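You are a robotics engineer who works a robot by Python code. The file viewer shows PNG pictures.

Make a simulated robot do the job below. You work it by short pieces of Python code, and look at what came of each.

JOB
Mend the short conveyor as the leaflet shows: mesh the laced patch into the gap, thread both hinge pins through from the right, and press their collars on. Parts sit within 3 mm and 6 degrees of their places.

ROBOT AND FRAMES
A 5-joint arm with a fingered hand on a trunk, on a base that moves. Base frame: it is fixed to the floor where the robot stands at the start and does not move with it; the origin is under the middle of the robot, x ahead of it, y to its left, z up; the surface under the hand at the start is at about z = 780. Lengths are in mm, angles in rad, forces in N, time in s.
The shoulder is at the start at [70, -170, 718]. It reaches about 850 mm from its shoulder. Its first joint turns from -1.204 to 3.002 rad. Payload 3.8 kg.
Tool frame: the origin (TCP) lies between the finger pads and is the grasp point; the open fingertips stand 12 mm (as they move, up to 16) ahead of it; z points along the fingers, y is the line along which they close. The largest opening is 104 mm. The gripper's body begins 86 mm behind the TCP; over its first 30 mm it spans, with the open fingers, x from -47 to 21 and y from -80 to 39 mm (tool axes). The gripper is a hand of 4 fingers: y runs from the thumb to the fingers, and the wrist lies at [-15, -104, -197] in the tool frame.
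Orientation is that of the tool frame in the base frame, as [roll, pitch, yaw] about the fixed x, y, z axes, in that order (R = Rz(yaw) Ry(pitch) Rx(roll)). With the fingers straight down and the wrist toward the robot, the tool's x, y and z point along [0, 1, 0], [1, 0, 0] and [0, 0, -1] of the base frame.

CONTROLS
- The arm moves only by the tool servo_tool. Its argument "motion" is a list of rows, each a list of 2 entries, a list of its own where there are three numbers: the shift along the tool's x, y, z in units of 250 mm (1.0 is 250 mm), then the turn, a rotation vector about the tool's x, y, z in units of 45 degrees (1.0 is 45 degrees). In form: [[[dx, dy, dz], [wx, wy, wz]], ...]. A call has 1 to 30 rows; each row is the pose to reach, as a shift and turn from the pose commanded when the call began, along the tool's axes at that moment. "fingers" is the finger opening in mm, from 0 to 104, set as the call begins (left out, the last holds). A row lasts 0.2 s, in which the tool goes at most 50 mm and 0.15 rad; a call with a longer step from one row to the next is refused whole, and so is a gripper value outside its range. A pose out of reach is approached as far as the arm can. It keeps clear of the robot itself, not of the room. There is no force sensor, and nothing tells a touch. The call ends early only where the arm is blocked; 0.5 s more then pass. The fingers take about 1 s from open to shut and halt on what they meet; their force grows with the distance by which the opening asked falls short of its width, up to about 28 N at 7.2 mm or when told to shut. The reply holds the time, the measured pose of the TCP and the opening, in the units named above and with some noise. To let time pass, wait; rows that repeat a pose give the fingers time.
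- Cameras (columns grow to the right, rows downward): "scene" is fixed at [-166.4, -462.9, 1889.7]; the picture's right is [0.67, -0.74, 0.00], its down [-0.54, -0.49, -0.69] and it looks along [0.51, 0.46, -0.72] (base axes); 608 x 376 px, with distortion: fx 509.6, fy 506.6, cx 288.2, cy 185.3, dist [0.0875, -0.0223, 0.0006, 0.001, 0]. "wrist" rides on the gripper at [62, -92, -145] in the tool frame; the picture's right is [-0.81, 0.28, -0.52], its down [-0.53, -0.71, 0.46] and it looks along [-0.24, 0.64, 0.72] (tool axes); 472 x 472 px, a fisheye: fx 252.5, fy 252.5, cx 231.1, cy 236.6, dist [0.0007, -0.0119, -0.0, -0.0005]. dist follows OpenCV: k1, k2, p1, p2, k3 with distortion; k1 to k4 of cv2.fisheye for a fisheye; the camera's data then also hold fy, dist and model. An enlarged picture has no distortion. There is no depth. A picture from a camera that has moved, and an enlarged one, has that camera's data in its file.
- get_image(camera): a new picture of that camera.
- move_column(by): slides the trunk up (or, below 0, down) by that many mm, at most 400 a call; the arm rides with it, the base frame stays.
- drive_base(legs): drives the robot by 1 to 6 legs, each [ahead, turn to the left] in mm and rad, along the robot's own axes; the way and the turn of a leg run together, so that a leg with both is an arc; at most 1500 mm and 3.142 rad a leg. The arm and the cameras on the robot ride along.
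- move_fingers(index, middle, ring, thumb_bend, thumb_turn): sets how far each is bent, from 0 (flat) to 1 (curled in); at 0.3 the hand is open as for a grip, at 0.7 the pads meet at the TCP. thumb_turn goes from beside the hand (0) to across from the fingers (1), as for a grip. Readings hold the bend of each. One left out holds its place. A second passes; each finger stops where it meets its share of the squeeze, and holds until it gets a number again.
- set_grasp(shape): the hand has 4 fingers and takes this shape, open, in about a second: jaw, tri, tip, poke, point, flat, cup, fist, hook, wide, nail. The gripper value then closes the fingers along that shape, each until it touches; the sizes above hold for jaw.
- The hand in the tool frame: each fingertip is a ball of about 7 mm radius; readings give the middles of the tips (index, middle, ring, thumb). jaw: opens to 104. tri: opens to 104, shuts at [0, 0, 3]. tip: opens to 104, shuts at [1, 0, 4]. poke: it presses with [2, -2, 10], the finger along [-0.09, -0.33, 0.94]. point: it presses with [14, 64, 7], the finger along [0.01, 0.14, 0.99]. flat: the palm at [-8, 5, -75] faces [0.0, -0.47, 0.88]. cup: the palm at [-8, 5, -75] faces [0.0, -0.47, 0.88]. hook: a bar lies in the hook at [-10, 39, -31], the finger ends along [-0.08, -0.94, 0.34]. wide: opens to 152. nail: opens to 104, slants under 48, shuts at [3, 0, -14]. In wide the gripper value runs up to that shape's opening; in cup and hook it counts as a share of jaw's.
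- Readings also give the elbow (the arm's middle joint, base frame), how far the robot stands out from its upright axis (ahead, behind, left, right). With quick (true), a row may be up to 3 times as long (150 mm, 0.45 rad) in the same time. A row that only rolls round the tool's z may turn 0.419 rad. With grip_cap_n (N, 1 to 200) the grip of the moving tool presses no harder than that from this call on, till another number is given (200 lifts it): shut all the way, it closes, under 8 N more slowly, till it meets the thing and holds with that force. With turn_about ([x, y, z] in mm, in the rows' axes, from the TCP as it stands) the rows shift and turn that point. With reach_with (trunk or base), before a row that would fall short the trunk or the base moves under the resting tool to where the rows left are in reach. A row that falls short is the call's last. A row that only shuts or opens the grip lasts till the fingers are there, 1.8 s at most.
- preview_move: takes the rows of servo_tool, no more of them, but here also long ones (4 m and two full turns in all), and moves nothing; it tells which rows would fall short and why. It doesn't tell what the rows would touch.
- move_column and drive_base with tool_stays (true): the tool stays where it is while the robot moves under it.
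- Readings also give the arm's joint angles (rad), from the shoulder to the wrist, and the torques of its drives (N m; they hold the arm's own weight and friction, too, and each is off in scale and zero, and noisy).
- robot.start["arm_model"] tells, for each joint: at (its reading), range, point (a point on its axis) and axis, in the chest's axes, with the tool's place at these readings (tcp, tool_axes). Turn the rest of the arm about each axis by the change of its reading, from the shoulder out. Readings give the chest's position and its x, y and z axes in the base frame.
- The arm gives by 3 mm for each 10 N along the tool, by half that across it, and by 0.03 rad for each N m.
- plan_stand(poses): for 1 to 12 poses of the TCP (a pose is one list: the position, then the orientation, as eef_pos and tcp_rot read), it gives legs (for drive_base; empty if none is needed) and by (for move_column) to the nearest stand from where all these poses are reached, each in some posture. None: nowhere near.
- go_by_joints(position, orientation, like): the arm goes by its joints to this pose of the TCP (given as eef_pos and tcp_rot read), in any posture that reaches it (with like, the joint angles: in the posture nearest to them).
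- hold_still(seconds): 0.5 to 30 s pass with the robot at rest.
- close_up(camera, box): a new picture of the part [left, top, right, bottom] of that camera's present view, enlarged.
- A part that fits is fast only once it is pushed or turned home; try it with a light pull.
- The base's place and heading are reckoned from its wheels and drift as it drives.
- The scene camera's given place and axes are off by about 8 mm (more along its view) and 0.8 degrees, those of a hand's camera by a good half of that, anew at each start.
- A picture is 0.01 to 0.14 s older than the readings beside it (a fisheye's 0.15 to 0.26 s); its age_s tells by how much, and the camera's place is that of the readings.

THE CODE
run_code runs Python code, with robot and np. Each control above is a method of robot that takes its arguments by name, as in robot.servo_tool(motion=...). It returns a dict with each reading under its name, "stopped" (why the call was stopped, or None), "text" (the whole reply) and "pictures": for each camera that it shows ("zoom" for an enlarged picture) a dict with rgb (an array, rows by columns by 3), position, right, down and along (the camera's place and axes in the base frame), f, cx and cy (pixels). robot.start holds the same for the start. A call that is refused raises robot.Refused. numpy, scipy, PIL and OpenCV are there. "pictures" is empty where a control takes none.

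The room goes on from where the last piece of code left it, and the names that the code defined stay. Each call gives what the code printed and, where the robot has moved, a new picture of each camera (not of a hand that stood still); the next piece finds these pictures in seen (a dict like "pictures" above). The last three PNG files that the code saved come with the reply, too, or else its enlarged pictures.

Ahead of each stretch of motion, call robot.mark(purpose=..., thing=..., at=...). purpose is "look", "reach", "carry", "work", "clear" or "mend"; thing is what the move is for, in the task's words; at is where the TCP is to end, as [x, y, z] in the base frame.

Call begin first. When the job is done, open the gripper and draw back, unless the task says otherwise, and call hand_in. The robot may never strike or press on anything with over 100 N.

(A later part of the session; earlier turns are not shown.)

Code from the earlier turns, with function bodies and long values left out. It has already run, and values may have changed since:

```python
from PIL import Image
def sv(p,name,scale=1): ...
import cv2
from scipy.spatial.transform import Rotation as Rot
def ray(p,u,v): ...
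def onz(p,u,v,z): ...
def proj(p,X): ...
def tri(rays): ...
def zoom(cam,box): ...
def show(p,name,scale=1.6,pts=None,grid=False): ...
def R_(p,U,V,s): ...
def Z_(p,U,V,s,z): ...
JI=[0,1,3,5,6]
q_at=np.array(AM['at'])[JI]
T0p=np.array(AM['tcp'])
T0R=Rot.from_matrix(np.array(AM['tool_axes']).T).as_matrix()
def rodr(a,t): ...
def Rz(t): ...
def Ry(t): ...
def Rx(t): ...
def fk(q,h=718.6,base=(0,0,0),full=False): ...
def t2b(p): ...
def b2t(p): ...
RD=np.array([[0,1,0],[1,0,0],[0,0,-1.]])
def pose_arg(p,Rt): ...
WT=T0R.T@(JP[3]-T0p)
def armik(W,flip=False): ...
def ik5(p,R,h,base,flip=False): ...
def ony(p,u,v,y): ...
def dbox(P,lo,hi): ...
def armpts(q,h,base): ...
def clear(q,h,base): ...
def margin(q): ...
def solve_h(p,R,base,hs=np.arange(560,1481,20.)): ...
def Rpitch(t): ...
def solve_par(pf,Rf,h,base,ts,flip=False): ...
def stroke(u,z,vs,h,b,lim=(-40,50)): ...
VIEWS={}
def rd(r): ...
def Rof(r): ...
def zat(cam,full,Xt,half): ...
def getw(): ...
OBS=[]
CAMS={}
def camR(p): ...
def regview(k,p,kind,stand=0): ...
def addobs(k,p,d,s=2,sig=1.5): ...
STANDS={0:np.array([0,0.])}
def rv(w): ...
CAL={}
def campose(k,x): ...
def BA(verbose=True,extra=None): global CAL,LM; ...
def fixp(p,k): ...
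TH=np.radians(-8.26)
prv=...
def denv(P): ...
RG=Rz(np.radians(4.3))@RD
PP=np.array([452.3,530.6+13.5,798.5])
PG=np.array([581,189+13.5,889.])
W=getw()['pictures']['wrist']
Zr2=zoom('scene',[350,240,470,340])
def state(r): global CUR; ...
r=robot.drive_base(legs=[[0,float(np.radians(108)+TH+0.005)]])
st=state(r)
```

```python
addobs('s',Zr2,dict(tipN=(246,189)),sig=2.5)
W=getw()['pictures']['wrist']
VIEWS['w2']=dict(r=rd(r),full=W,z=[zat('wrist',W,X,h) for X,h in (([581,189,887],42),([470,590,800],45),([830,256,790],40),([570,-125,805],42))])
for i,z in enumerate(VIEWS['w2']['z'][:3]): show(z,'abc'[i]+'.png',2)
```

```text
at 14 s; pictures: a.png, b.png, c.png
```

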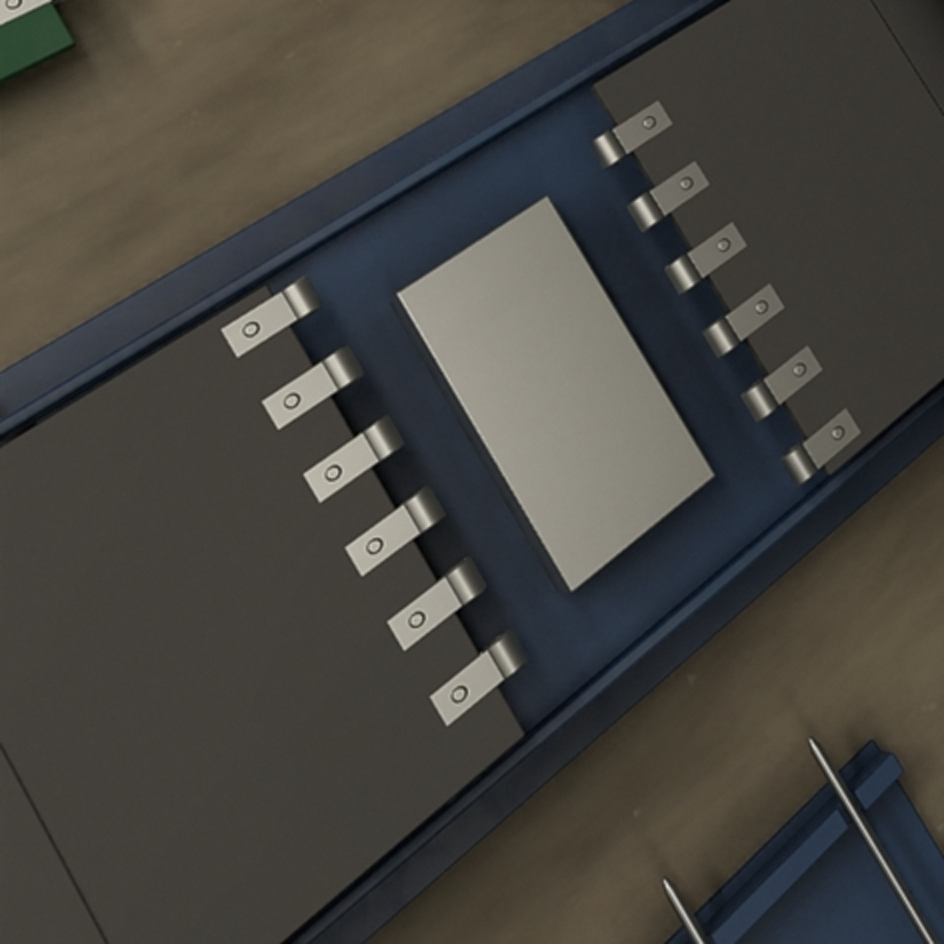

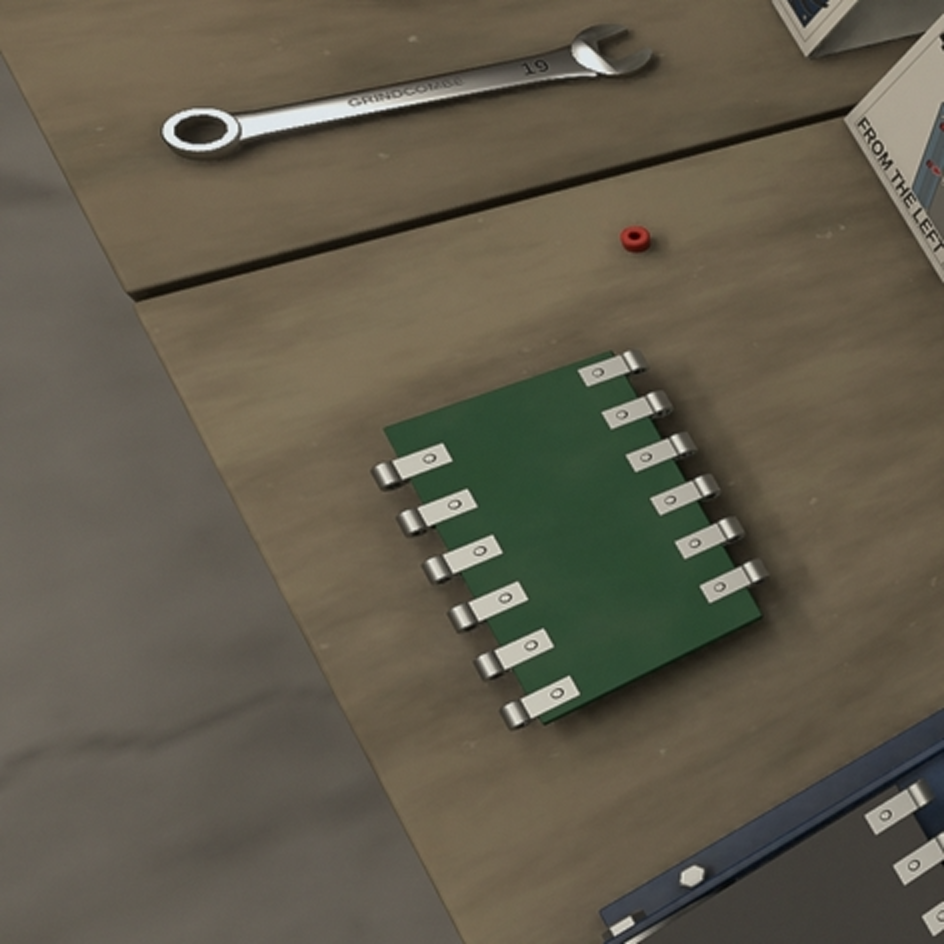

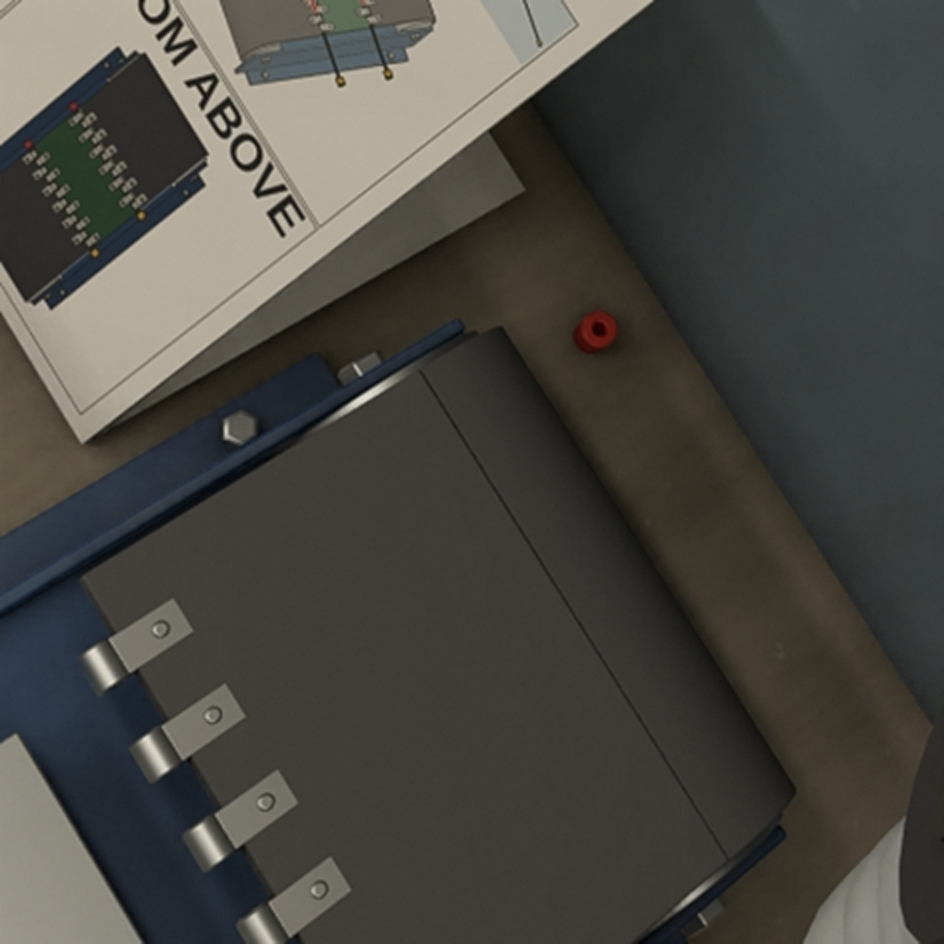

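```python
STANDS[1]=np.array([0,0.]); regview('w2',VIEWS['w2']['full'],'wrist',1); z=VIEWS['w2']['z']
addobs('w2',z[0],dict(n1=(251,329),n2=(292,401),n3=(333,473),n4=(375,546),n5=(417,620),n6=(459,694),f1=(649,122),f2=(686,183),f3=(724,244),f4=(761,307),f5=(800,369),f6=(838,433),sLN=(398,293),sLF=(547,196),sRF=(715,474),sRN=(573,591),fL=(593,87),tipF=(811,739),tipN=(666,878)))
addobs('w2',z[1],dict(pf1=(598,372),pf2=(622,414),pf3=(646,457),pf4=(670,500),pf5=(695,543),pf6=(720,587),pn1=(430,458),pn2=(455,504),pn3=(480,551),pn4=(505,598),pn5=(531,645),pn6=(557,693),col1=(635,236)))
addobs('w2',z[2],dict(col2=(599,329),f1=(161,629),f2=(213,715),f3=(266,802),f4=(320,889),seamFL=(421,370)))
s=BA()
for n,l in LM.items(): print(n,l)
zz=fixp(z[2],'w2'); zt=LM['speck'][2]
print('wall',b2t(Z_(zz,538,105,2,zt)),b2t(Z_(zz,925,715,2,zt)),'stand',b2t(Z_(zz,525,189,2,zt+3)),'roller',b2t(Z_(zz,504,328,2,855)),b2t(Z_(zz,795,792,2,855)),'leaf',b2t(Z_(zz,86,443,2,zt)))
zz=fixp(z[1],'w2'); print('table',b2t(Z_(zz,135,302,2,zt)),b2t(Z_(zz,465,940,2,zt)),'wrench',b2t(Z_(zz,200,158,2,zt)))
show(z[3],'a.png',2)
```

```text
rms 0.4518491507822742 worst [('s', 'col2', np.float64(2.8)), ('s', 'sRN', np.float64(1.3)), ('w1', 'nR', np.float64(1.0)), ('w0', 'sRN', np.float64(1.0)), ('w2', 'fL', np.float64(0.8))]
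scene [ 6.49 -3.86  4.41] [ 0.31 -0.13  0.89]
he [-1.05  1.07 -2.27] [ 0.08 -0.01  0.17]
v_w0 [ 0.13 -0.1  -0.2 ] [-0.   -0.01 -0.02]
v_w1 [-0.22  0.12  0.36] [-0.01 -0.    0.02]
v_w2 [ 0.    0.01 -0.18] [ 0.01  0.01 -0.  ]
b1 [0.05 1.43] [-0.36]
col1 [547.05 712.11 787.49]
col2 [876.17 272.57 789.32]
f1 [659.8  261.19 886.98]
f2 [659.61 229.15 886.92]
f3 [659.55 197.06 886.93]
f4 [659.62 165.03 886.69]
f5 [659.43 132.83 887.07]
f6 [659.57 100.62 885.78]
fL [648.18 287.79 887.65]
headF [ 606.24 -229.98  798.36]
headN [ 536.25 -229.9   798.22]
n1 [503.29 277.53 887.11]
n2 [503.24 245.36 887.36]
n3 [503.1  213.35 887.21]
n4 [503.16 181.26 887.02]
n5 [503.1  149.19 887.  ]
n6 [503.08 117.15 886.79]
nL [514.35 287.95 887.11]
nR [514.17  89.78 884.6 ]
pf1 [494.43 619.37 806.03]
pf2 [494.21 587.69 805.53]
pf3 [494.01 554.9  806.3 ]
pf4 [493.95 522.69 806.12]
pf5 [494.09 490.63 806.21]
pf6 [493.78 458.48 806.19]
pn1 [410.04 603.34 806.43]
pn2 [410.   571.16 806.57]
pn3 [409.75 538.63 807.13]
pn4 [409.58 506.63 806.84]
pn5 [409.78 474.61 806.86]
pn6 [409.77 442.43 806.76]
rackpost [ 630.55 -187.28  799.9 ]
sLF [612.86 258.42 878.58]
sLN [549.93 258.5  878.17]
sRF [613.25 119.5  876.56]
sRN [549.89 119.38 878.62]
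seamFL [771.32 288.27 887.56]
speck [ 496.02 -167.07  772.99]
tipF [606.42  -6.74 798.83]
tipN [536.57  -6.38 798.68]
wall [914.08 368.67 772.99] [910.61  66.42 772.99] stand [887.83 339.68 775.99] roller [817.31 287.99 855.  ] [815.38  87.85 855.  ] leaf [697.65 339.96 772.99]
table [334.1  768.68 772.99] [332.41 349.85 772.99] wrench [383.98 851.9  772.99]
at 14 s; pictures: a.png
```

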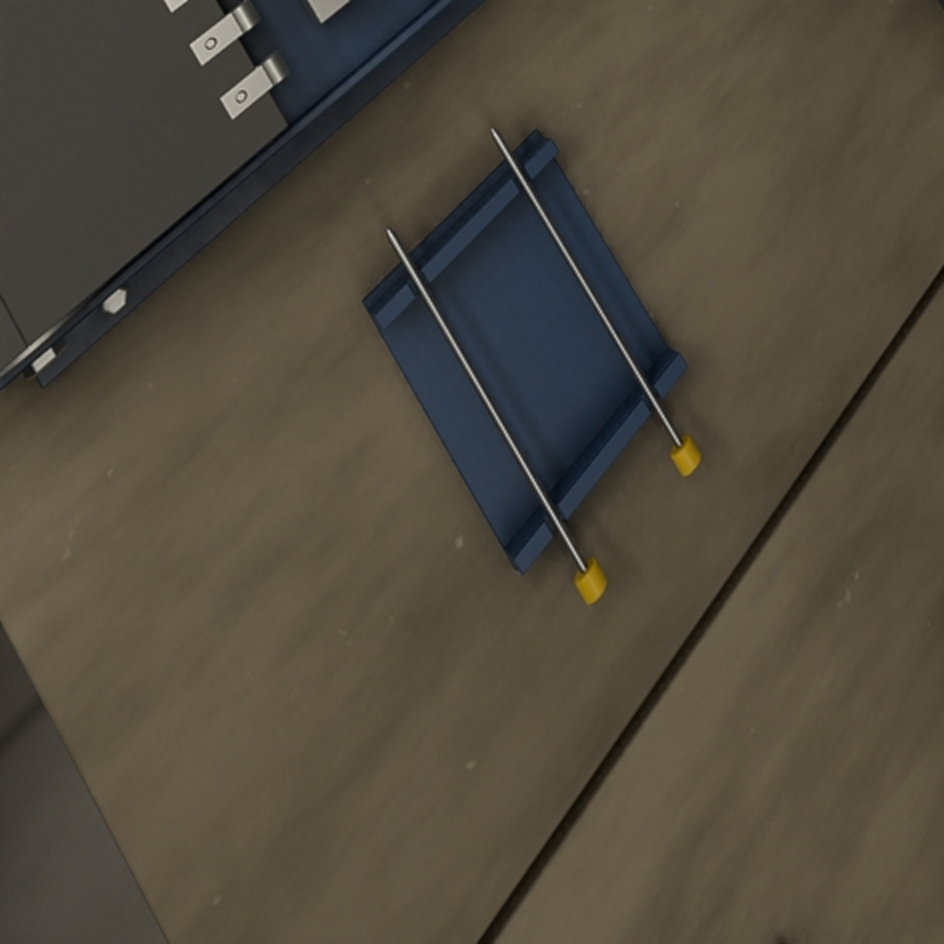

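```python
def denv(P):
    d=np.minimum(dbox(P,[330,-1500,735],[913,2000,777]),dbox(P,[911,-1500,0],[960,2000,1300]))
    d=np.minimum(d,dbox(P,[345,82,780],[818,296,889]))
    a=np.array([-250,160])/np.hypot(250,160)
    s=(P[:,0]-695)*a[0]+(P[:,2]-777)*a[1]
    for lo,hi in ((338,750),(-800,-370),(800,1250)):
        q=np.stack([s,P[:,2]-1040,lo-P[:,1],P[:,1]-hi],1)
        d=np.minimum(d,np.linalg.norm(np.maximum(q,0),axis=1)+np.minimum(q.max(1),0))
    return d
ST={}
def upd(r,moved=False):
    """update stand from a reply"""
    global CUR
    CUR=r; ax=np.array(r['chest axes']); c=b2t(r['chest position'])
    if moved or 'xy' not in ST: ST['xy']=[]
    ST['xy'].append(c[:2]); xy=np.mean(ST['xy'],0)
    ST['base']=(xy[0],xy[1],np.arctan2(ax[0][1],ax[0][0])-TH); ST['h']=548.4-r['trunk travel left (down, up)'][0]
    ST['p']=b2t(r['eef_pos']); ST['R']=Rz(-TH)@Rof(r); ST['q']=np.array(r['joint angles'])[JI]
upd(r,True)
CMD=[T0p.copy(),T0R.copy()]  # commanded pose in chest frame
def c2t(p,R,base=None,h=None):
    base=ST['base'] if base is None else base; h=ST['h'] if h is None else h
    return Rz(base[2])@p+np.array([base[0],base[1],h]),Rz(base[2])@R
def t2c(p,R,base=None,h=None):
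    base=ST['base'] if base is None else base; h=ST['h'] if h is None else h
    return Rz(-base[2])@(np.array(p,float)-np.array([base[0],base[1],h])),Rz(-base[2])@R
def cmd(): return c2t(*CMD)
def rows(poses,start=None):
    p0,R0=cmd() if start is None else start
    return [[(R0.T@(p-p0)/250).tolist(),(Rot.from_matrix(R0.T@R).as_rotvec()/(np.pi/4)).tolist()] for p,R in poses]
def ang(Ra,Rb): return np.linalg.norm(Rot.from_matrix(Ra.T@Rb).as_rotvec())
def resample(fn,vmax=40,wmax=0.12,ease=True,N=200,acc=2):
    """fn(s)->(p,R), s in 0..1; gives rows with bounded steps and soft ends"""
    S=np.linspace(0,1,N+1); P=[fn(s) for s in S]
    c=np.concatenate([[0],np.cumsum([max(np.linalg.norm(P[i+1][0]-P[i][0])/vmax,ang(P[i][1],P[i+1][1])/wmax,1e-9) for i in range(N)])])
    T=c[-1]
    if ease and T>1.5:
        n=int(np.ceil(T+acc)); w=np.array([min(1,(i+.7)/(acc+.7),(n-i-.3)/(acc+.7)) for i in range(n)])
        while w.sum()<T: n+=1; w=np.array([min(1,(i+.7)/(acc+.7),(n-i-.3)/(acc+.7)) for i in range(n)])
    else: w=np.ones(max(1,int(np.ceil(T))))
    return [fn(float(np.interp(x,c,S))) for x in np.cumsum(w)/w.sum()*T]
def check(poses,base=None,h=None):
    base=ST['base'] if base is None else base; h=ST['h'] if h is None else h
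    o=[]
    for p,R in poses:
        q,res=ik5(p,R,h,base)
        o.append((np.nan,-9,-999) if q is None else (abs(res),margin(q),clear(q,h,base)))
    o=np.array(o); print('rows',len(poses),'max res %.4f min margin %.2f min clear %.0f'%(o[:,0].max(),o[:,1].min(),o[:,2].min()))
def pv(poses):
    t=robot.preview_move(motion=rows(poses[:30]))['would fall short']; print('preview:',t); return t
def go(poses,**kw):
    global CMD
    for i in range(0,len(poses),30):
        ch=poses[i:i+30]; r=robot.servo_tool(motion=rows(ch),**kw)
        CMD=list(t2c(*ch[-1])); upd(r)
        if r['stopped'] or 'short' in r['text'] or 'commanded' in r['text']:
            print('!!',r['text']); CMD=list(t2c(ST['p'],ST['R'])); break
    p,R=cmd(); print('t',r['time_s'],'at',ST['p'],'err',ST['p']-p,'rot err',np.degrees(Rot.from_matrix(ST['R']@R.T).as_rotvec()),'gap',r['finger_gap'])
    return r
def feas(p,R,axis,base=None,h=None,lim=60,pivot=None):
    """turn R about axis (table frame) through pivot (default TCP) till reachable; nearest solution"""
    base=ST['base'] if base is None else base; h=ST['h'] if h is None else h
    axis=np.array(axis,float)/np.linalg.norm(axis); p=np.array(p,float); pv_=p if pivot is None else np.array(pivot,float)
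    pf=lambda t:pv_+rodr(axis,t)@(p-pv_); Rf=lambda t:rodr(axis,t)@R
    for L in (4,15,lim):
        s=[x for x in solve_par(pf,Rf,h,base,np.radians(np.linspace(-L,L,13))) if margin(x[1])>0]
        if s:
            t,q=min(s,key=lambda x:abs(x[0])); return pf(t),Rf(t),t,q
    return None
bP=(0,0,np.radians(108))
print(solve_h(PP,RG,bP))
for dz in (0,20,50,100,150,180):
    print(dz,[(lambda f:None if f is None else round(np.degrees(f[2]),1))(feas(PP+[0,0,dz],RG,ax,bP)) for ax in ((1,0,0),(0,1,0),(0,0,1))])
f=feas(PP+[0,0,170],RG,(0,1,0),bP); qpre=f[3]; print(qpre)
q0=q_at.copy()
path=resample(lambda s:fk(q0+(qpre-q0)*s,ST['h'],ST['base']),48,0.14)
check(path); print(np.array([p for p,R in path])[::3]); pv(path)
for be in range(30,109,13): print(be,clear(qpre,ST['h'],(0,0,np.radians(be))),fk(qpre,ST['h'],(0,0,np.radians(be)))[0])
```

```text
[(828.8852627448325, array([ 0.99,  1.07,  1.57, -2.42,  0.92])), (1360.5625694049816, array([ 0.19,  0.66,  0.95, -1.24,  1.64]))]
0 [np.float64(1.1), np.float64(0.1), np.float64(1.1)]
20 [np.float64(-6.2), np.float64(-1.4), np.float64(-12.2)]
50 [np.float64(-12.1), np.float64(-3.7), np.float64(-36.3)]
100 [np.float64(-18.1), np.float64(-7.4), None]
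150 [np.float64(-22.0), np.float64(-10.9), None]
180 [np.float64(-23.5), np.float64(-13.0), None]
[ 0.08  0.86  1.54 -1.78  1.66]
rows 23 max res 0.0001 min margin 0.02 min clear 123
[[ 570.34  203.82 1616.92]
 [ 649.38  184.06 1523.17]
 [ 714.76  142.12 1404.74]
 [ 751.74   79.47 1283.22]
 [ 759.77   -2.93 1168.34]
 [ 739.68 -102.93 1070.18]
 [ 693.46 -216.44  999.55]
 [ 632.54 -320.14  969.62]]
Traceback (most recent call last):
  File "code22", line 78, in <module>
    check(path); print(np.array([p for p,R in path])[::3]); pv(path)
                                                            ~~^^^^^^
  File "code22", line 51, in pv
    t=robot.preview_move(motion=rows(poses[:30]))['would fall short']; print('preview:',t); return t
      ~~~~~~~~~~~~~~~~~~~~~~~~~~~~~~~~~~~~~~~~~~~^^^^^^^^^^^^^^^^^^^^
KeyError: 'would fall short'
at 14 s; pictures: scene, wrist
```

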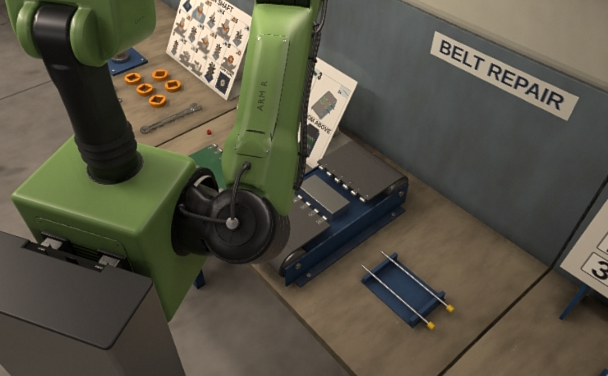

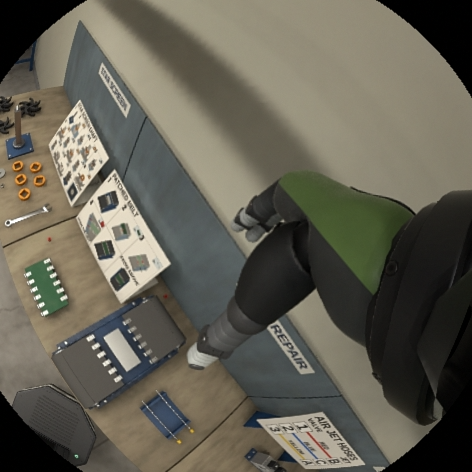

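```python
def pv(poses):
    r=robot.preview_move(motion=rows(poses[:30])); t=r.get('would fall short'); print('preview:',t if t else r['text'].split('\n')[0]); return t
def wrist_c(q): return fk(q,0,(0,0,0),True)[2][3]
def wpath(qa,qb,h=None,base=None,bulge=np.zeros(3)):
    base=ST['base'] if base is None else base; h=ST['h'] if h is None else h
    Wa,Wb=wrist_c(qa),wrist_c(qb)
    def fn(s):
        a=armik(Wa+(Wb-Wa)*s+4*s*(1-s)*bulge); q=qa+(qb-qa)*s; q[:3]=a[:3]; return fk(q,h,base)
    return fn
path=resample(wpath(q0,qpre,bulge=np.array([30,0,0])),48,0.14); check(path)
for p,R in path[::2]:
    q,_=ik5(p,R,ST['h'],ST['base']); print(p,p+R@WT,R[:,2],q)
pv(path)
```

```text
rows 24 max res 0.0001 min margin 0.02 min clear 215
[ 567.43  208.09 1625.52] [ 479.59  138.37 1819.1 ] [ 0.02  0.03 -1.  ] [ 2.18 -0.08  0.49 -1.99  0.09]
[ 603.53  215.79 1609.88] [ 490.88  121.93 1778.86] [ 0.13  0.19 -0.97] [ 1.96 -0.06  0.88 -1.98  0.19]
[ 644.69  196.31 1561.3 ] [ 509.71   90.7  1705.09] [ 0.21  0.36 -0.91] [ 1.69  0.01  1.26 -1.95  0.36]
[ 681.18  151.28 1492.89] [ 527.64   54.68 1623.83] [ 0.28  0.44 -0.85] [ 1.44  0.12  1.53 -1.93  0.54]
[ 706.39   96.74 1423.04] [ 540.76   22.22 1553.67] [ 0.34  0.44 -0.83] [ 1.24  0.25  1.69 -1.91  0.7 ]
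[ 721.31   37.64 1353.91] [ 550.6    -7.74 1491.21] [ 0.37  0.38 -0.84] [ 1.05  0.37  1.79 -1.89  0.85]
[ 726.45  -24.44 1286.  ] [ 558.21  -36.58 1432.96] [ 0.39  0.29 -0.88] [ 0.86  0.5   1.84 -1.87  0.98]
[ 722.24  -88.46 1219.83] [ 564.15  -65.4  1376.44] [ 0.37  0.17 -0.91] [ 0.68  0.63  1.86 -1.85  1.11]
[ 709.28 -153.23 1155.54] [ 568.69  -95.2  1319.61] [ 0.32  0.04 -0.95] [ 0.49  0.74  1.84 -1.84  1.24]
[ 688.29 -217.04 1092.42] [ 571.87 -126.88 1260.85] [ 0.24 -0.07 -0.97] [ 0.32  0.82  1.78 -1.82  1.38]
[ 659.68 -277.63 1029.13] [ 573.55 -160.93 1199.46] [ 0.14 -0.16 -0.98] [ 0.17  0.86  1.68 -1.8   1.52]
[ 630.57 -323.21  977.02] [ 573.67 -190.34 1147.79] [ 0.06 -0.2  -0.98] [ 0.09  0.86  1.56 -1.78  1.64]
preview: every row is in reach
at 14 s; pictures: scene, wrist
```

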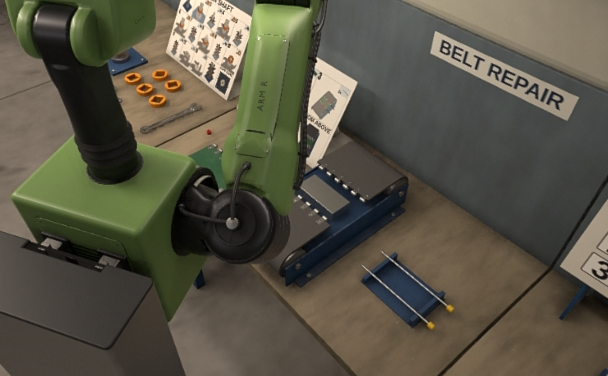

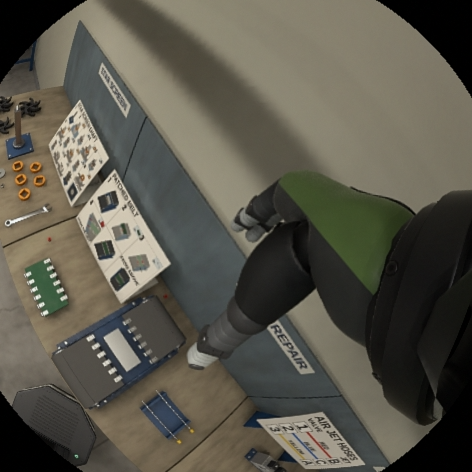

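```python
robot.mark(purpose='reach',thing='laced patch',at=[float(x) for x in t2b(PP)])
r=go(path); print(r['text']); print(ST['q'],qpre)
W=getw()['pictures']['wrist']
VIEWS['w3']=dict(r=rd(r),full=W,z=[zat('wrist',W,X,h) for X,h in (([570,-190,800],65),([570,-40,800],55),([581,150,887],55))])
for i,z in enumerate(VIEWS['w3']['z'][:3]): show(z,'abc'[i]+'.png',2)
```

```text
t 19.6 at [ 624.49 -328.59  969.6 ] err [-1.09  1.56  0.88] rot err [-0.06 -0.18 -0.25] gap 103.5
time_s: 19.6
eef_pos: [570.8, -414.9, 969.6]
tcp_rot: [2.925, 0.013, 0.133]
finger_gap: 103.5
shape: jaw
bend: [0.3, 0.3, 0.3, 0.3, 0.97]
fingertips: [[6.2, 58.1, 3.2], [-11.1, 59.4, 3.8], [-28.5, 59.0, 0.5], [0.4, -59.1, 1.9]]
joint angles: [0.073, 0.859, 0.0, 1.55, 0.0, -1.792, 1.665]
joint torques: [7.29, 17.62, -0.07, 5.2, 0.09, -0.03, 0.13]
elbow: [264.5, -354.8, 1142.9]
joints allow a turn about the tool's z of: [0.0, 0.0]
trunk travel left (down, up): [-814.0, 126.0]
robot x, y, heading: [-0.9, 0.0, 0.378]
stands out: [492.0, 272.0, 309.0, 665.0]
chest position: [-0.3, -0.1, 1363.1]
chest axes: [[0.9293, 0.3693, -0.0001], [-0.3693, 0.9293, 0.0003], [0.0002, -0.0002, 1.0]]
[ 0.07  0.86  1.55 -1.79  1.67] [ 0.08  0.86  1.54 -1.78  1.66]
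at 20 s; pictures: scene, wrist, a.png, b.png, c.png
```

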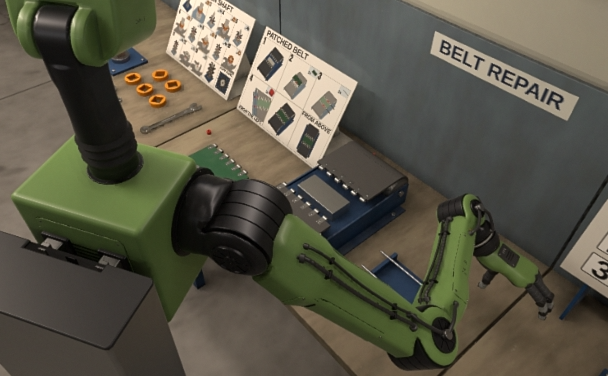

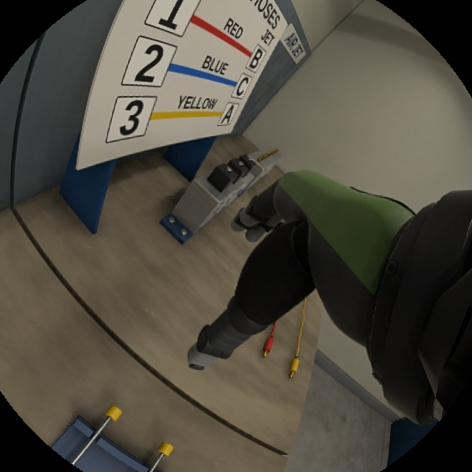

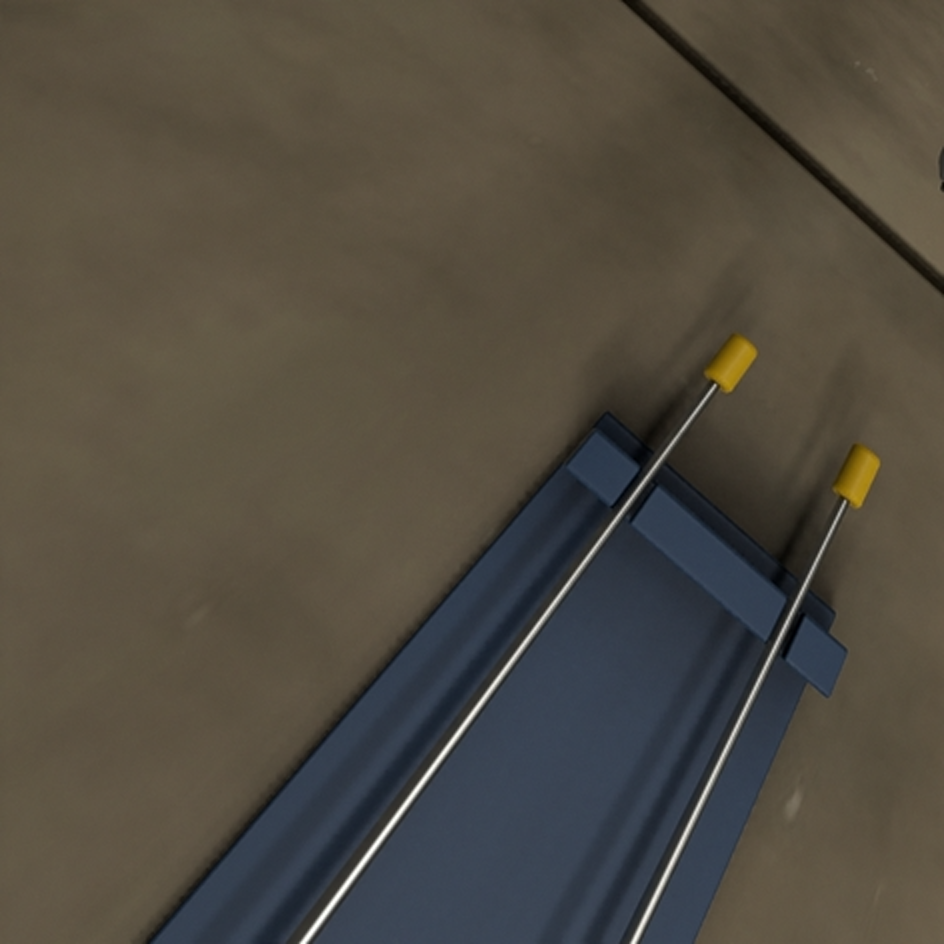

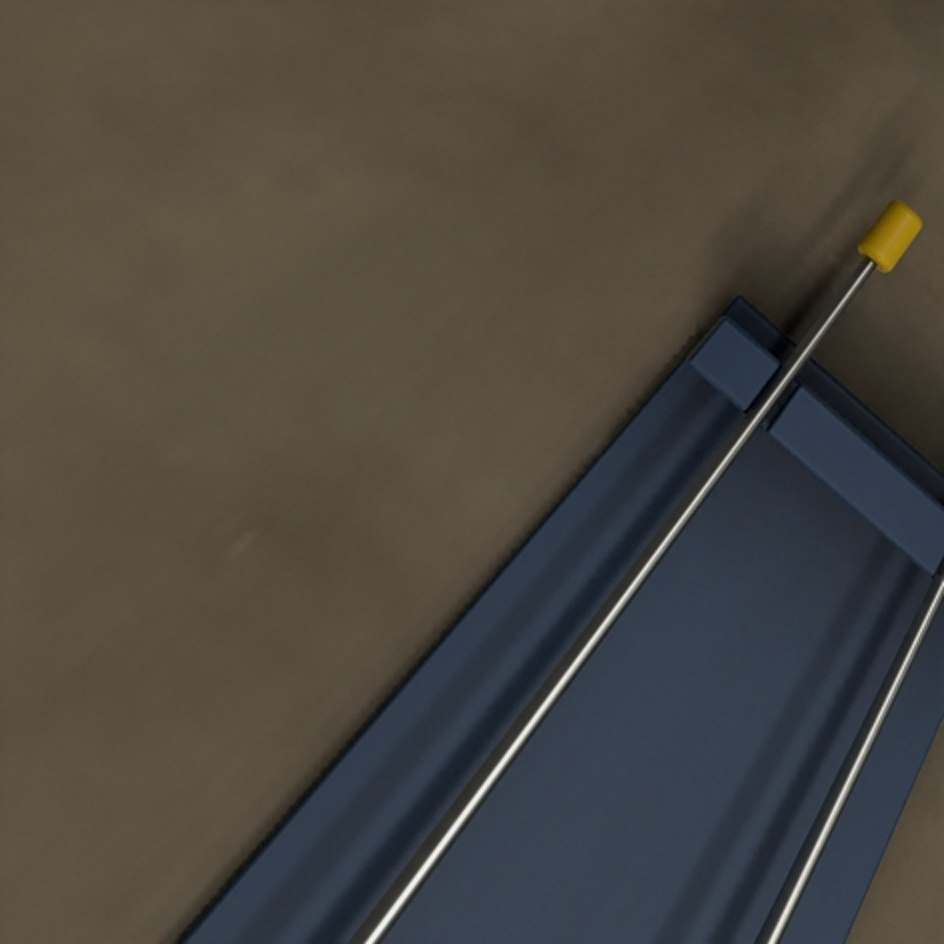

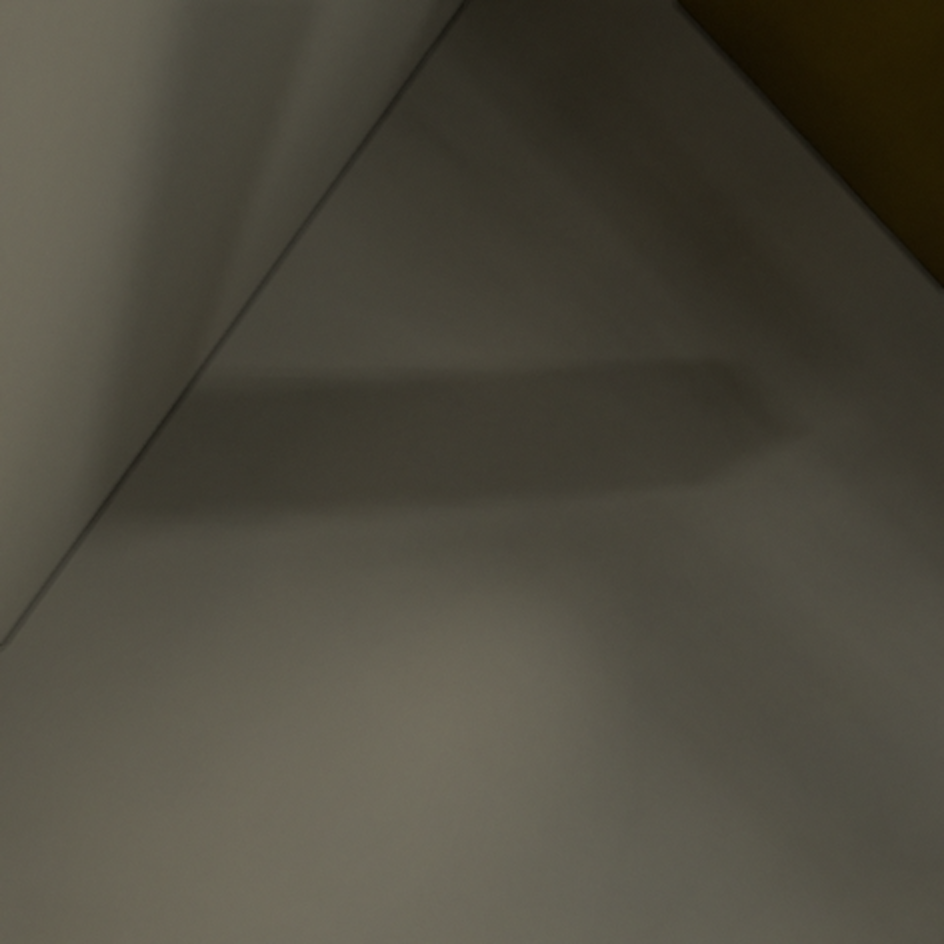

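```python
regview('w3',W,'wrist',1)
addobs('w3',VIEWS['w3']['z'][0],dict(headF=(731,363),headN=(857,475),speck=(793,805),rackpost=(599,429)),sig=2.5)
addobs('w2',VIEWS['w2']['z'][3],dict(headF=(686,456),headN=(591,581),speck=(459,542)),sig=2.5)
r=robot.drive_base(legs=[[0,float(np.radians(108)-ST['base'][2])]]); upd(r,True); print(r['text']); print(np.degrees(ST['base'][2]),ST['p'])
if not r['stopped']:
    r=robot.set_grasp(shape='wide'); upd(r); print(r['fingertips'],r['bend'],r['finger_gap'])
W=getw()['pictures']['wrist']
VIEWS['w4']=dict(r=rd(r),full=W,z=[zat('wrist',W,X,h) for X,h in (([452,580,806],75),([452,480,806],75),([547,712,785],40))])
for i,z in enumerate(VIEWS['w4']['z'][:3]): show(z,'abc'[i]+'.png',2)
```

```text
time_s: 23.4
eef_pos: [530.3, 465.6, 970.8]
tcp_rot: [2.927, 0.015, 1.483]
finger_gap: 103.5
shape: jaw
bend: [0.3, 0.3, 0.3, 0.3, 0.97]
fingertips: [[6.2, 58.1, 3.2], [-11.1, 59.4, 3.8], [-28.5, 59.0, 0.5], [0.4, -59.1, 1.9]]
joint angles: [0.075, 0.857, 0.0, 1.546, 0.0, -1.791, 1.662]
joint torques: [8.18, 17.42, -0.54, 4.85, 0.13, 0.1, 0.06]
elbow: [404.2, 182.7, 1142.1]
trunk travel left (down, up): [-814.0, 126.0]
robot x, y, heading: [1.3, 0.4, 1.733]
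stands out: [492.0, 272.0, 309.0, 666.0]
chest position: [0.3, 0.2, 1362.2]
chest axes: [[-0.1569, 0.9876, 0.0002], [-0.9876, -0.1569, 0.0005], [0.0005, -0.0001, 1.0]]
107.28713698649524 [457.91 536.96 970.8 ]
[[5.9, 81.9, -12.9], [-11.1, 81.3, -11.2], [-28.3, 79.4, -13.3], [2.7, -82.2, -14.3]] [0.14, 0.17, 0.16, 0.0, 1.0] 149.2
at 24 s; pictures: scene, wrist, a.png, b.png, c.png
```

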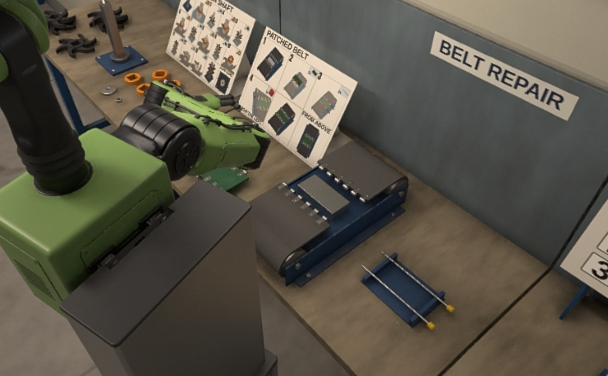

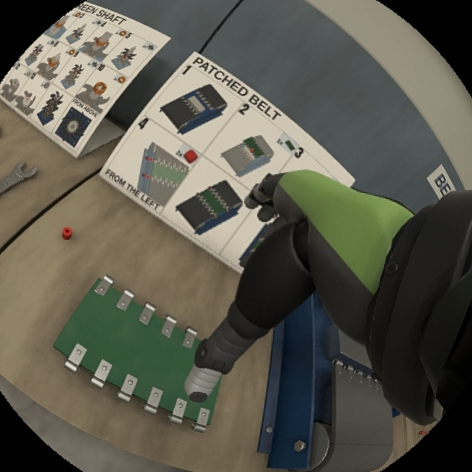

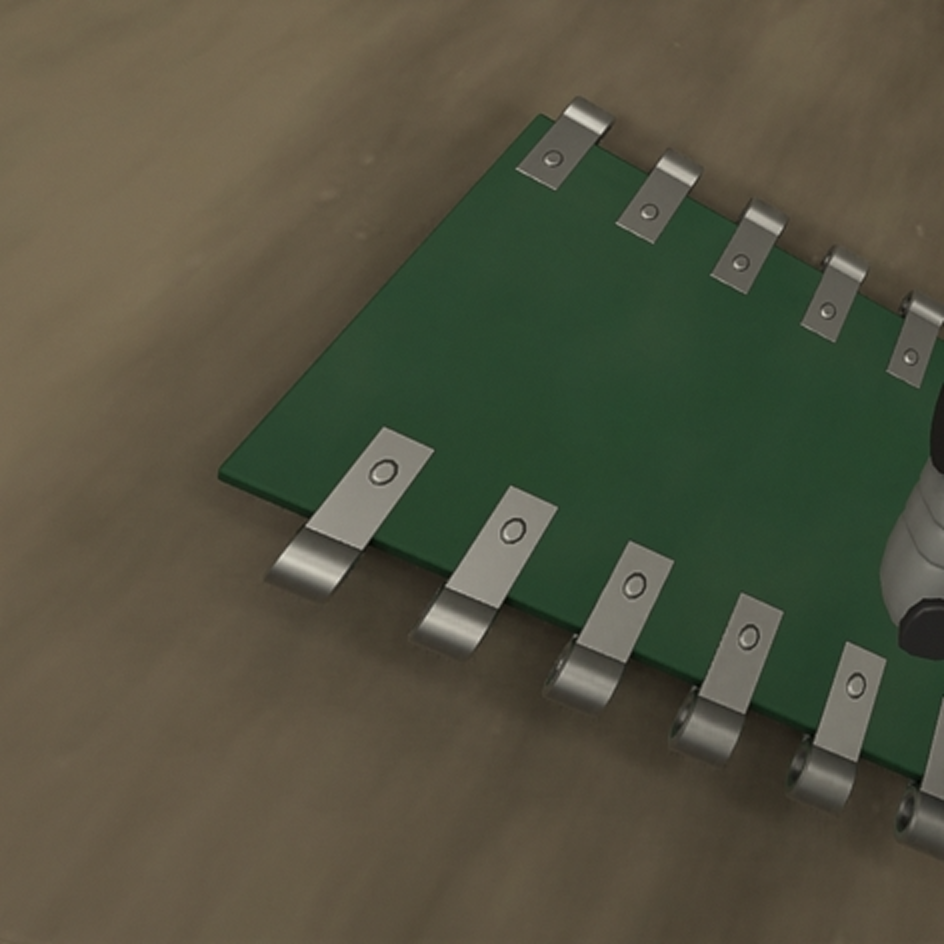

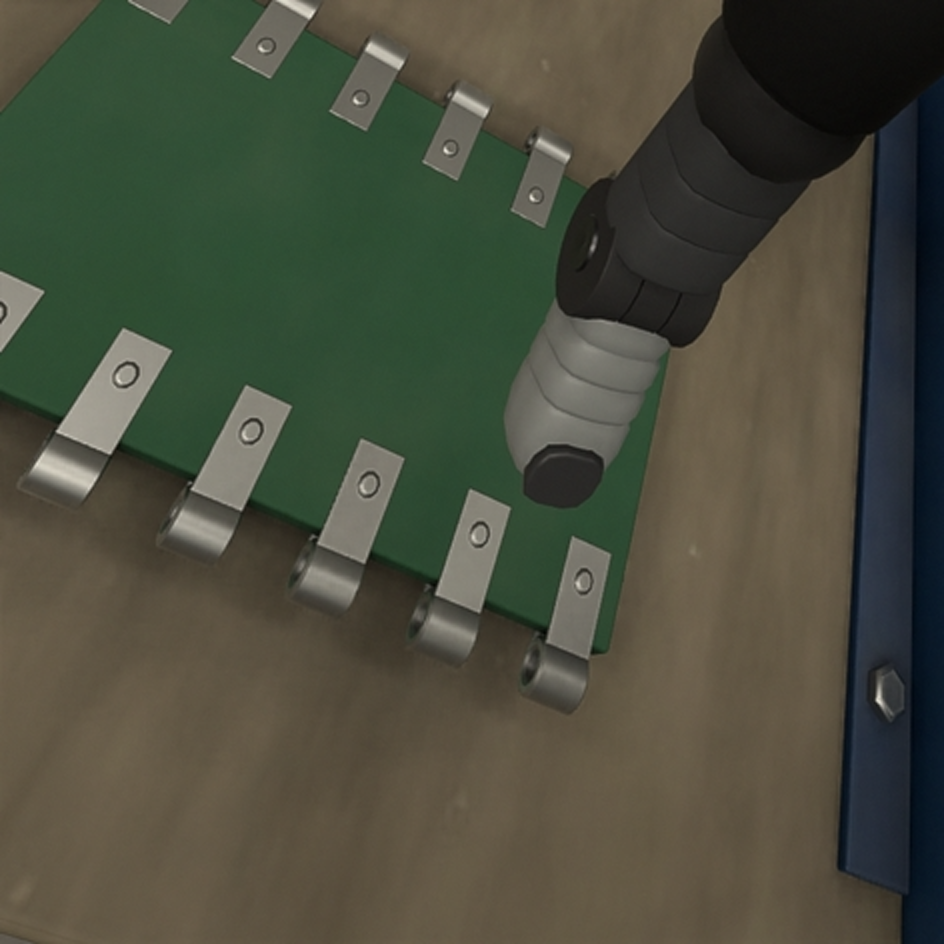

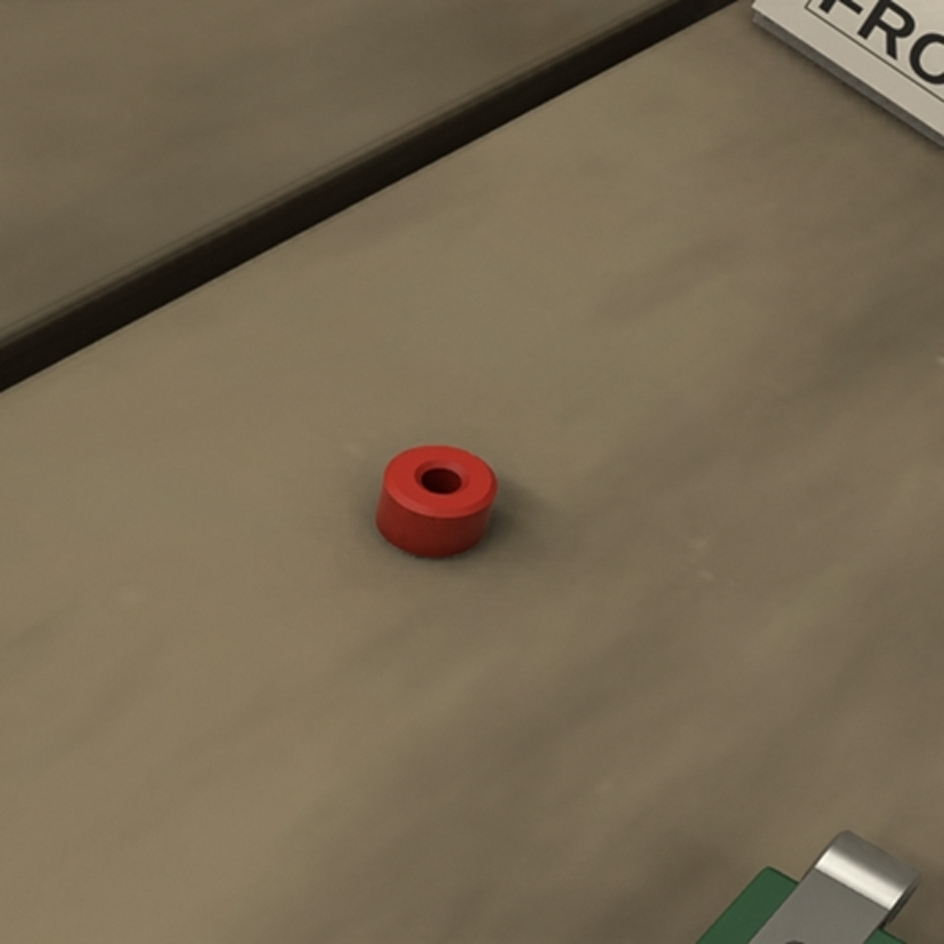

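```python
STANDS[2]=np.array([0,0.]); regview('w4',W,'wrist',2); z=VIEWS['w4']['z']
addobs('w4',z[0],dict(pf1=(553,159),pf2=(649,212),pf3=(741,263),pf4=(828,311),pf5=(911,356),pn1=(383,471),pn2=(513,530),pn3=(635,585),pn4=(749,637),pn5=(856,685)))
addobs('w4',z[1],dict(pf2=(266,46),pf3=(360,98),pf4=(450,148),pf5=(536,195),pn2=(126,374),pn3=(251,431),pn4=(369,484),pn5=(480,534),pn6=(584,581)))
addobs('w4',z[2],dict(col1=(441,477)),sig=3)
s=BA()
for n,l in LM.items():
    if n[0] in 'pc' or n in('speck','n1','n6','f1','f5','headN','headF','tipN','tipF'): print(n,l)
zz=fixp(z[0],'w4'); zp=np.mean([LM[k][2] for k in prv])-0.5
print('plate',[b2t(Z_(zz,*uv,2,zp)) for uv in [(384,428),(434,450),(307,527),(363,549)]],'corner',b2t(Z_(zz,218,470,2,zp-.5)),b2t(Z_(zz,543,114,2,zp-.5)))
zz=fixp(z[2],'w4'); print('collar',[b2t(Z_(zz,*uv,2,LM['col1'][2])) for uv in [(383,484),(497,484),(441,446),(441,517),(421,480),(461,481)]],[b2t(Z_(zz,433,557,2,h_)) for h_ in (772,775,778)])
```

```text
rms 1.000925799532247 worst [('w3', 'rackpost', np.float64(10.3)), ('s', 'rackpost', np.float64(3.2)), ('s', 'col2', np.float64(2.9)), ('w1', 'rackpost', np.float64(2.1)), ('w3', 'speck', np.float64(1.6))]
scene [ 7.82 -3.12  1.16] [ 0.28 -0.14  0.9 ]
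he [ 0.84  3.2  -2.95] [0.13 0.01 0.18]
v_w0 [ 0.26 -0.07 -0.3 ] [ 0.   -0.01 -0.03]
v_w1 [-0.33  0.1   0.44] [-0.    0.    0.03]
v_w2 [ 0.06 -0.08 -0.18] [ 0.01 -0.01 -0.06]
b1 [-1.46  0.35] [-0.23]
v_w3 [-0.06  0.08  0.14] [-0.    0.01  0.06]
v_w4 [-0.01  0.01 -0.12] [ 0.01  0.01 -0.01]
b2 [-1.69  1.63] [-1.17]
col1 [546.   710.29 787.46]
col2 [876.13 270.52 788.89]
f1 [659.11 258.7  887.48]
f5 [658.84 130.33 887.44]
headF [ 605.73 -232.59  798.49]
headN [ 535.56 -232.32  798.6 ]
n1 [502.47 274.87 887.82]
n6 [502.35 114.51 887.37]
pf1 [493.02 616.14 807.4 ]
pf2 [492.85 584.13 807.44]
pf3 [492.87 551.99 807.44]
pf4 [492.92 519.84 807.25]
pf5 [493.09 487.77 807.33]
pf6 [492.77 455.77 807.02]
pn1 [408.82 600.37 807.61]
pn2 [408.73 568.15 807.76]
pn3 [408.66 536.03 807.82]
pn4 [408.6  503.89 807.73]
pn5 [408.67 471.83 807.76]
pn6 [408.69 439.67 807.62]
speck [ 495.46 -169.18  773.51]
tipF [606.07  -9.35 798.81]
tipN [536.11  -9.02 798.78]
plate [array([416.36, 606.18, 807.02]), array([416.55, 593.93, 807.02]), array([394.8 , 605.99, 807.02]), array([395.11, 593.67, 807.02])] corner [397.7  627.92 806.52] [504.26 627.03 806.52]
collar [array([539.44, 714.74, 787.46]), array([550.21, 704.13, 787.46]), array([551.  , 714.5 , 787.46]), array([539.58, 705.15, 787.46]), array([543.58, 711.81, 787.46]), array([547.21, 707.96, 787.46])] [array([542.46, 706.55, 772.  ]), array([540.56, 705.44, 775.  ]), array([538.66, 704.32, 778.  ])]
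at 24 s; pictures: none, as the robot has not moved
```

```python
OBS[:]=[o for o in OBS if not(o[0]=='w3' and o[1]=='rackpost')]
s=BA()
def toolcam(z,r,he=None):
    """camera of picture z in the tool frame"""
    he=CAL['he'] if he is None else he
    q=dict(z); R=CAMR_T; q['position']=CAMP_T+R@he[:3]; q['right'],q['down'],q['along']=(R@rv(he[3:])).T; return q
Ps=[];Rs=[]
for k in ('w0','w1','w2','w3','w4'):
    r_=VIEWS[k]['r']; Rt=Rof(r_); Ps.append(Rt.T@(CAMS[k]['p']-np.array(r_['eef_pos']))); Rs.append(Rt.T@CAMS[k]['R']); print(k,Ps[-1],Rot.from_matrix(Rs[-1]).as_rotvec().round(4).tolist())
CAMP_T=np.mean(Ps,0); CAMR_T=Rot.from_matrix(Rs).mean().as_matrix()
def ballpts(q,c,rad=7,n=40):
    d=np.array(c)-q['position']; d/=np.linalg.norm(d); a=np.cross(d,[1,0,0]); a/=np.linalg.norm(a); b=np.cross(d,a)
    return [np.array(c)+rad*(a*np.cos(t)+b*np.sin(t)) for t in np.linspace(0,2*np.pi,n,endpoint=False)]
def overlay(z,name,sets,scale=2,gain=1.0):
    im=cv2.resize(z['rgb'],None,fx=scale,fy=scale,interpolation=cv2.INTER_CUBIC)
    if gain!=1: im=(255*(im/255.)**(1/gain)).astype(np.uint8)
    for q,P,col in sets:
        for u,v in proj(q,P):
            if abs(u)<5e3 and abs(v)<5e3: cv2.circle(im,(int(round(((u+.5)*scale-.5)*8)),int(round(((v+.5)*scale-.5)*8))),10,col,-1,cv2.LINE_AA,3)
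    Image.fromarray(im).save(name)
ft=np.array(r['fingertips'])
for nm,box in (('a.png',[160,340,240,420]),('b.png',[220,160,300,240])):
    z=zoom('wrist',box); q=toolcam(z,r); q0_=toolcam(z,r,np.zeros(6))
    overlay(z,nm,[(q,sum([ballpts(q,c) for c in ft],[]),(255,0,255)),(q0_,sum([ballpts(q0_,c) for c in ft],[]),(0,255,255))],gain=1.5)
```

```text
rms 0.4406668958939733 worst [('s', 'col2', np.float64(2.8)), ('s', 'sRN', np.float64(1.2)), ('w1', 'nR', np.float64(1.0)), ('w0', 'sRN', np.float64(1.0)), ('w2', 'fL', np.float64(0.9))]
scene [ 8.21 -3.    2.85] [ 0.31 -0.16  0.87]
he [ 0.46  2.38 -2.57] [0.12 0.01 0.14]
v_w0 [ 0.23 -0.11 -0.06] [ 0.   -0.01 -0.02]
v_w1 [-0.3   0.15  0.45] [0.   0.   0.03]
v_w2 [ 0.06 -0.03 -0.22] [ 0.01 -0.01 -0.01]
b1 [-1.39  1.05] [-0.31]
v_w3 [-0.07  0.03 -0.03] [0.   0.01 0.01]
v_w4 [-0.01  0.01 -0.14] [ 0.01  0.01 -0.01]
b2 [-1.93  1.56] [-1.18]
w0 [  63.37  -92.   -145.12] [-0.5801, 0.8432, 2.4868]
w1 [  60.77  -92.7  -144.22] [-0.5806, 0.8421, 2.4878]
w2 [  61.91  -91.55 -145.85] [-0.5813, 0.843, 2.4854]
w3 [  61.92  -91.92 -145.06] [-0.5847, 0.8399, 2.488]
w4 [  63.82  -91.69 -143.38] [-0.5837, 0.8428, 2.4844]
at 24 s; pictures: a.png, b.png
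```

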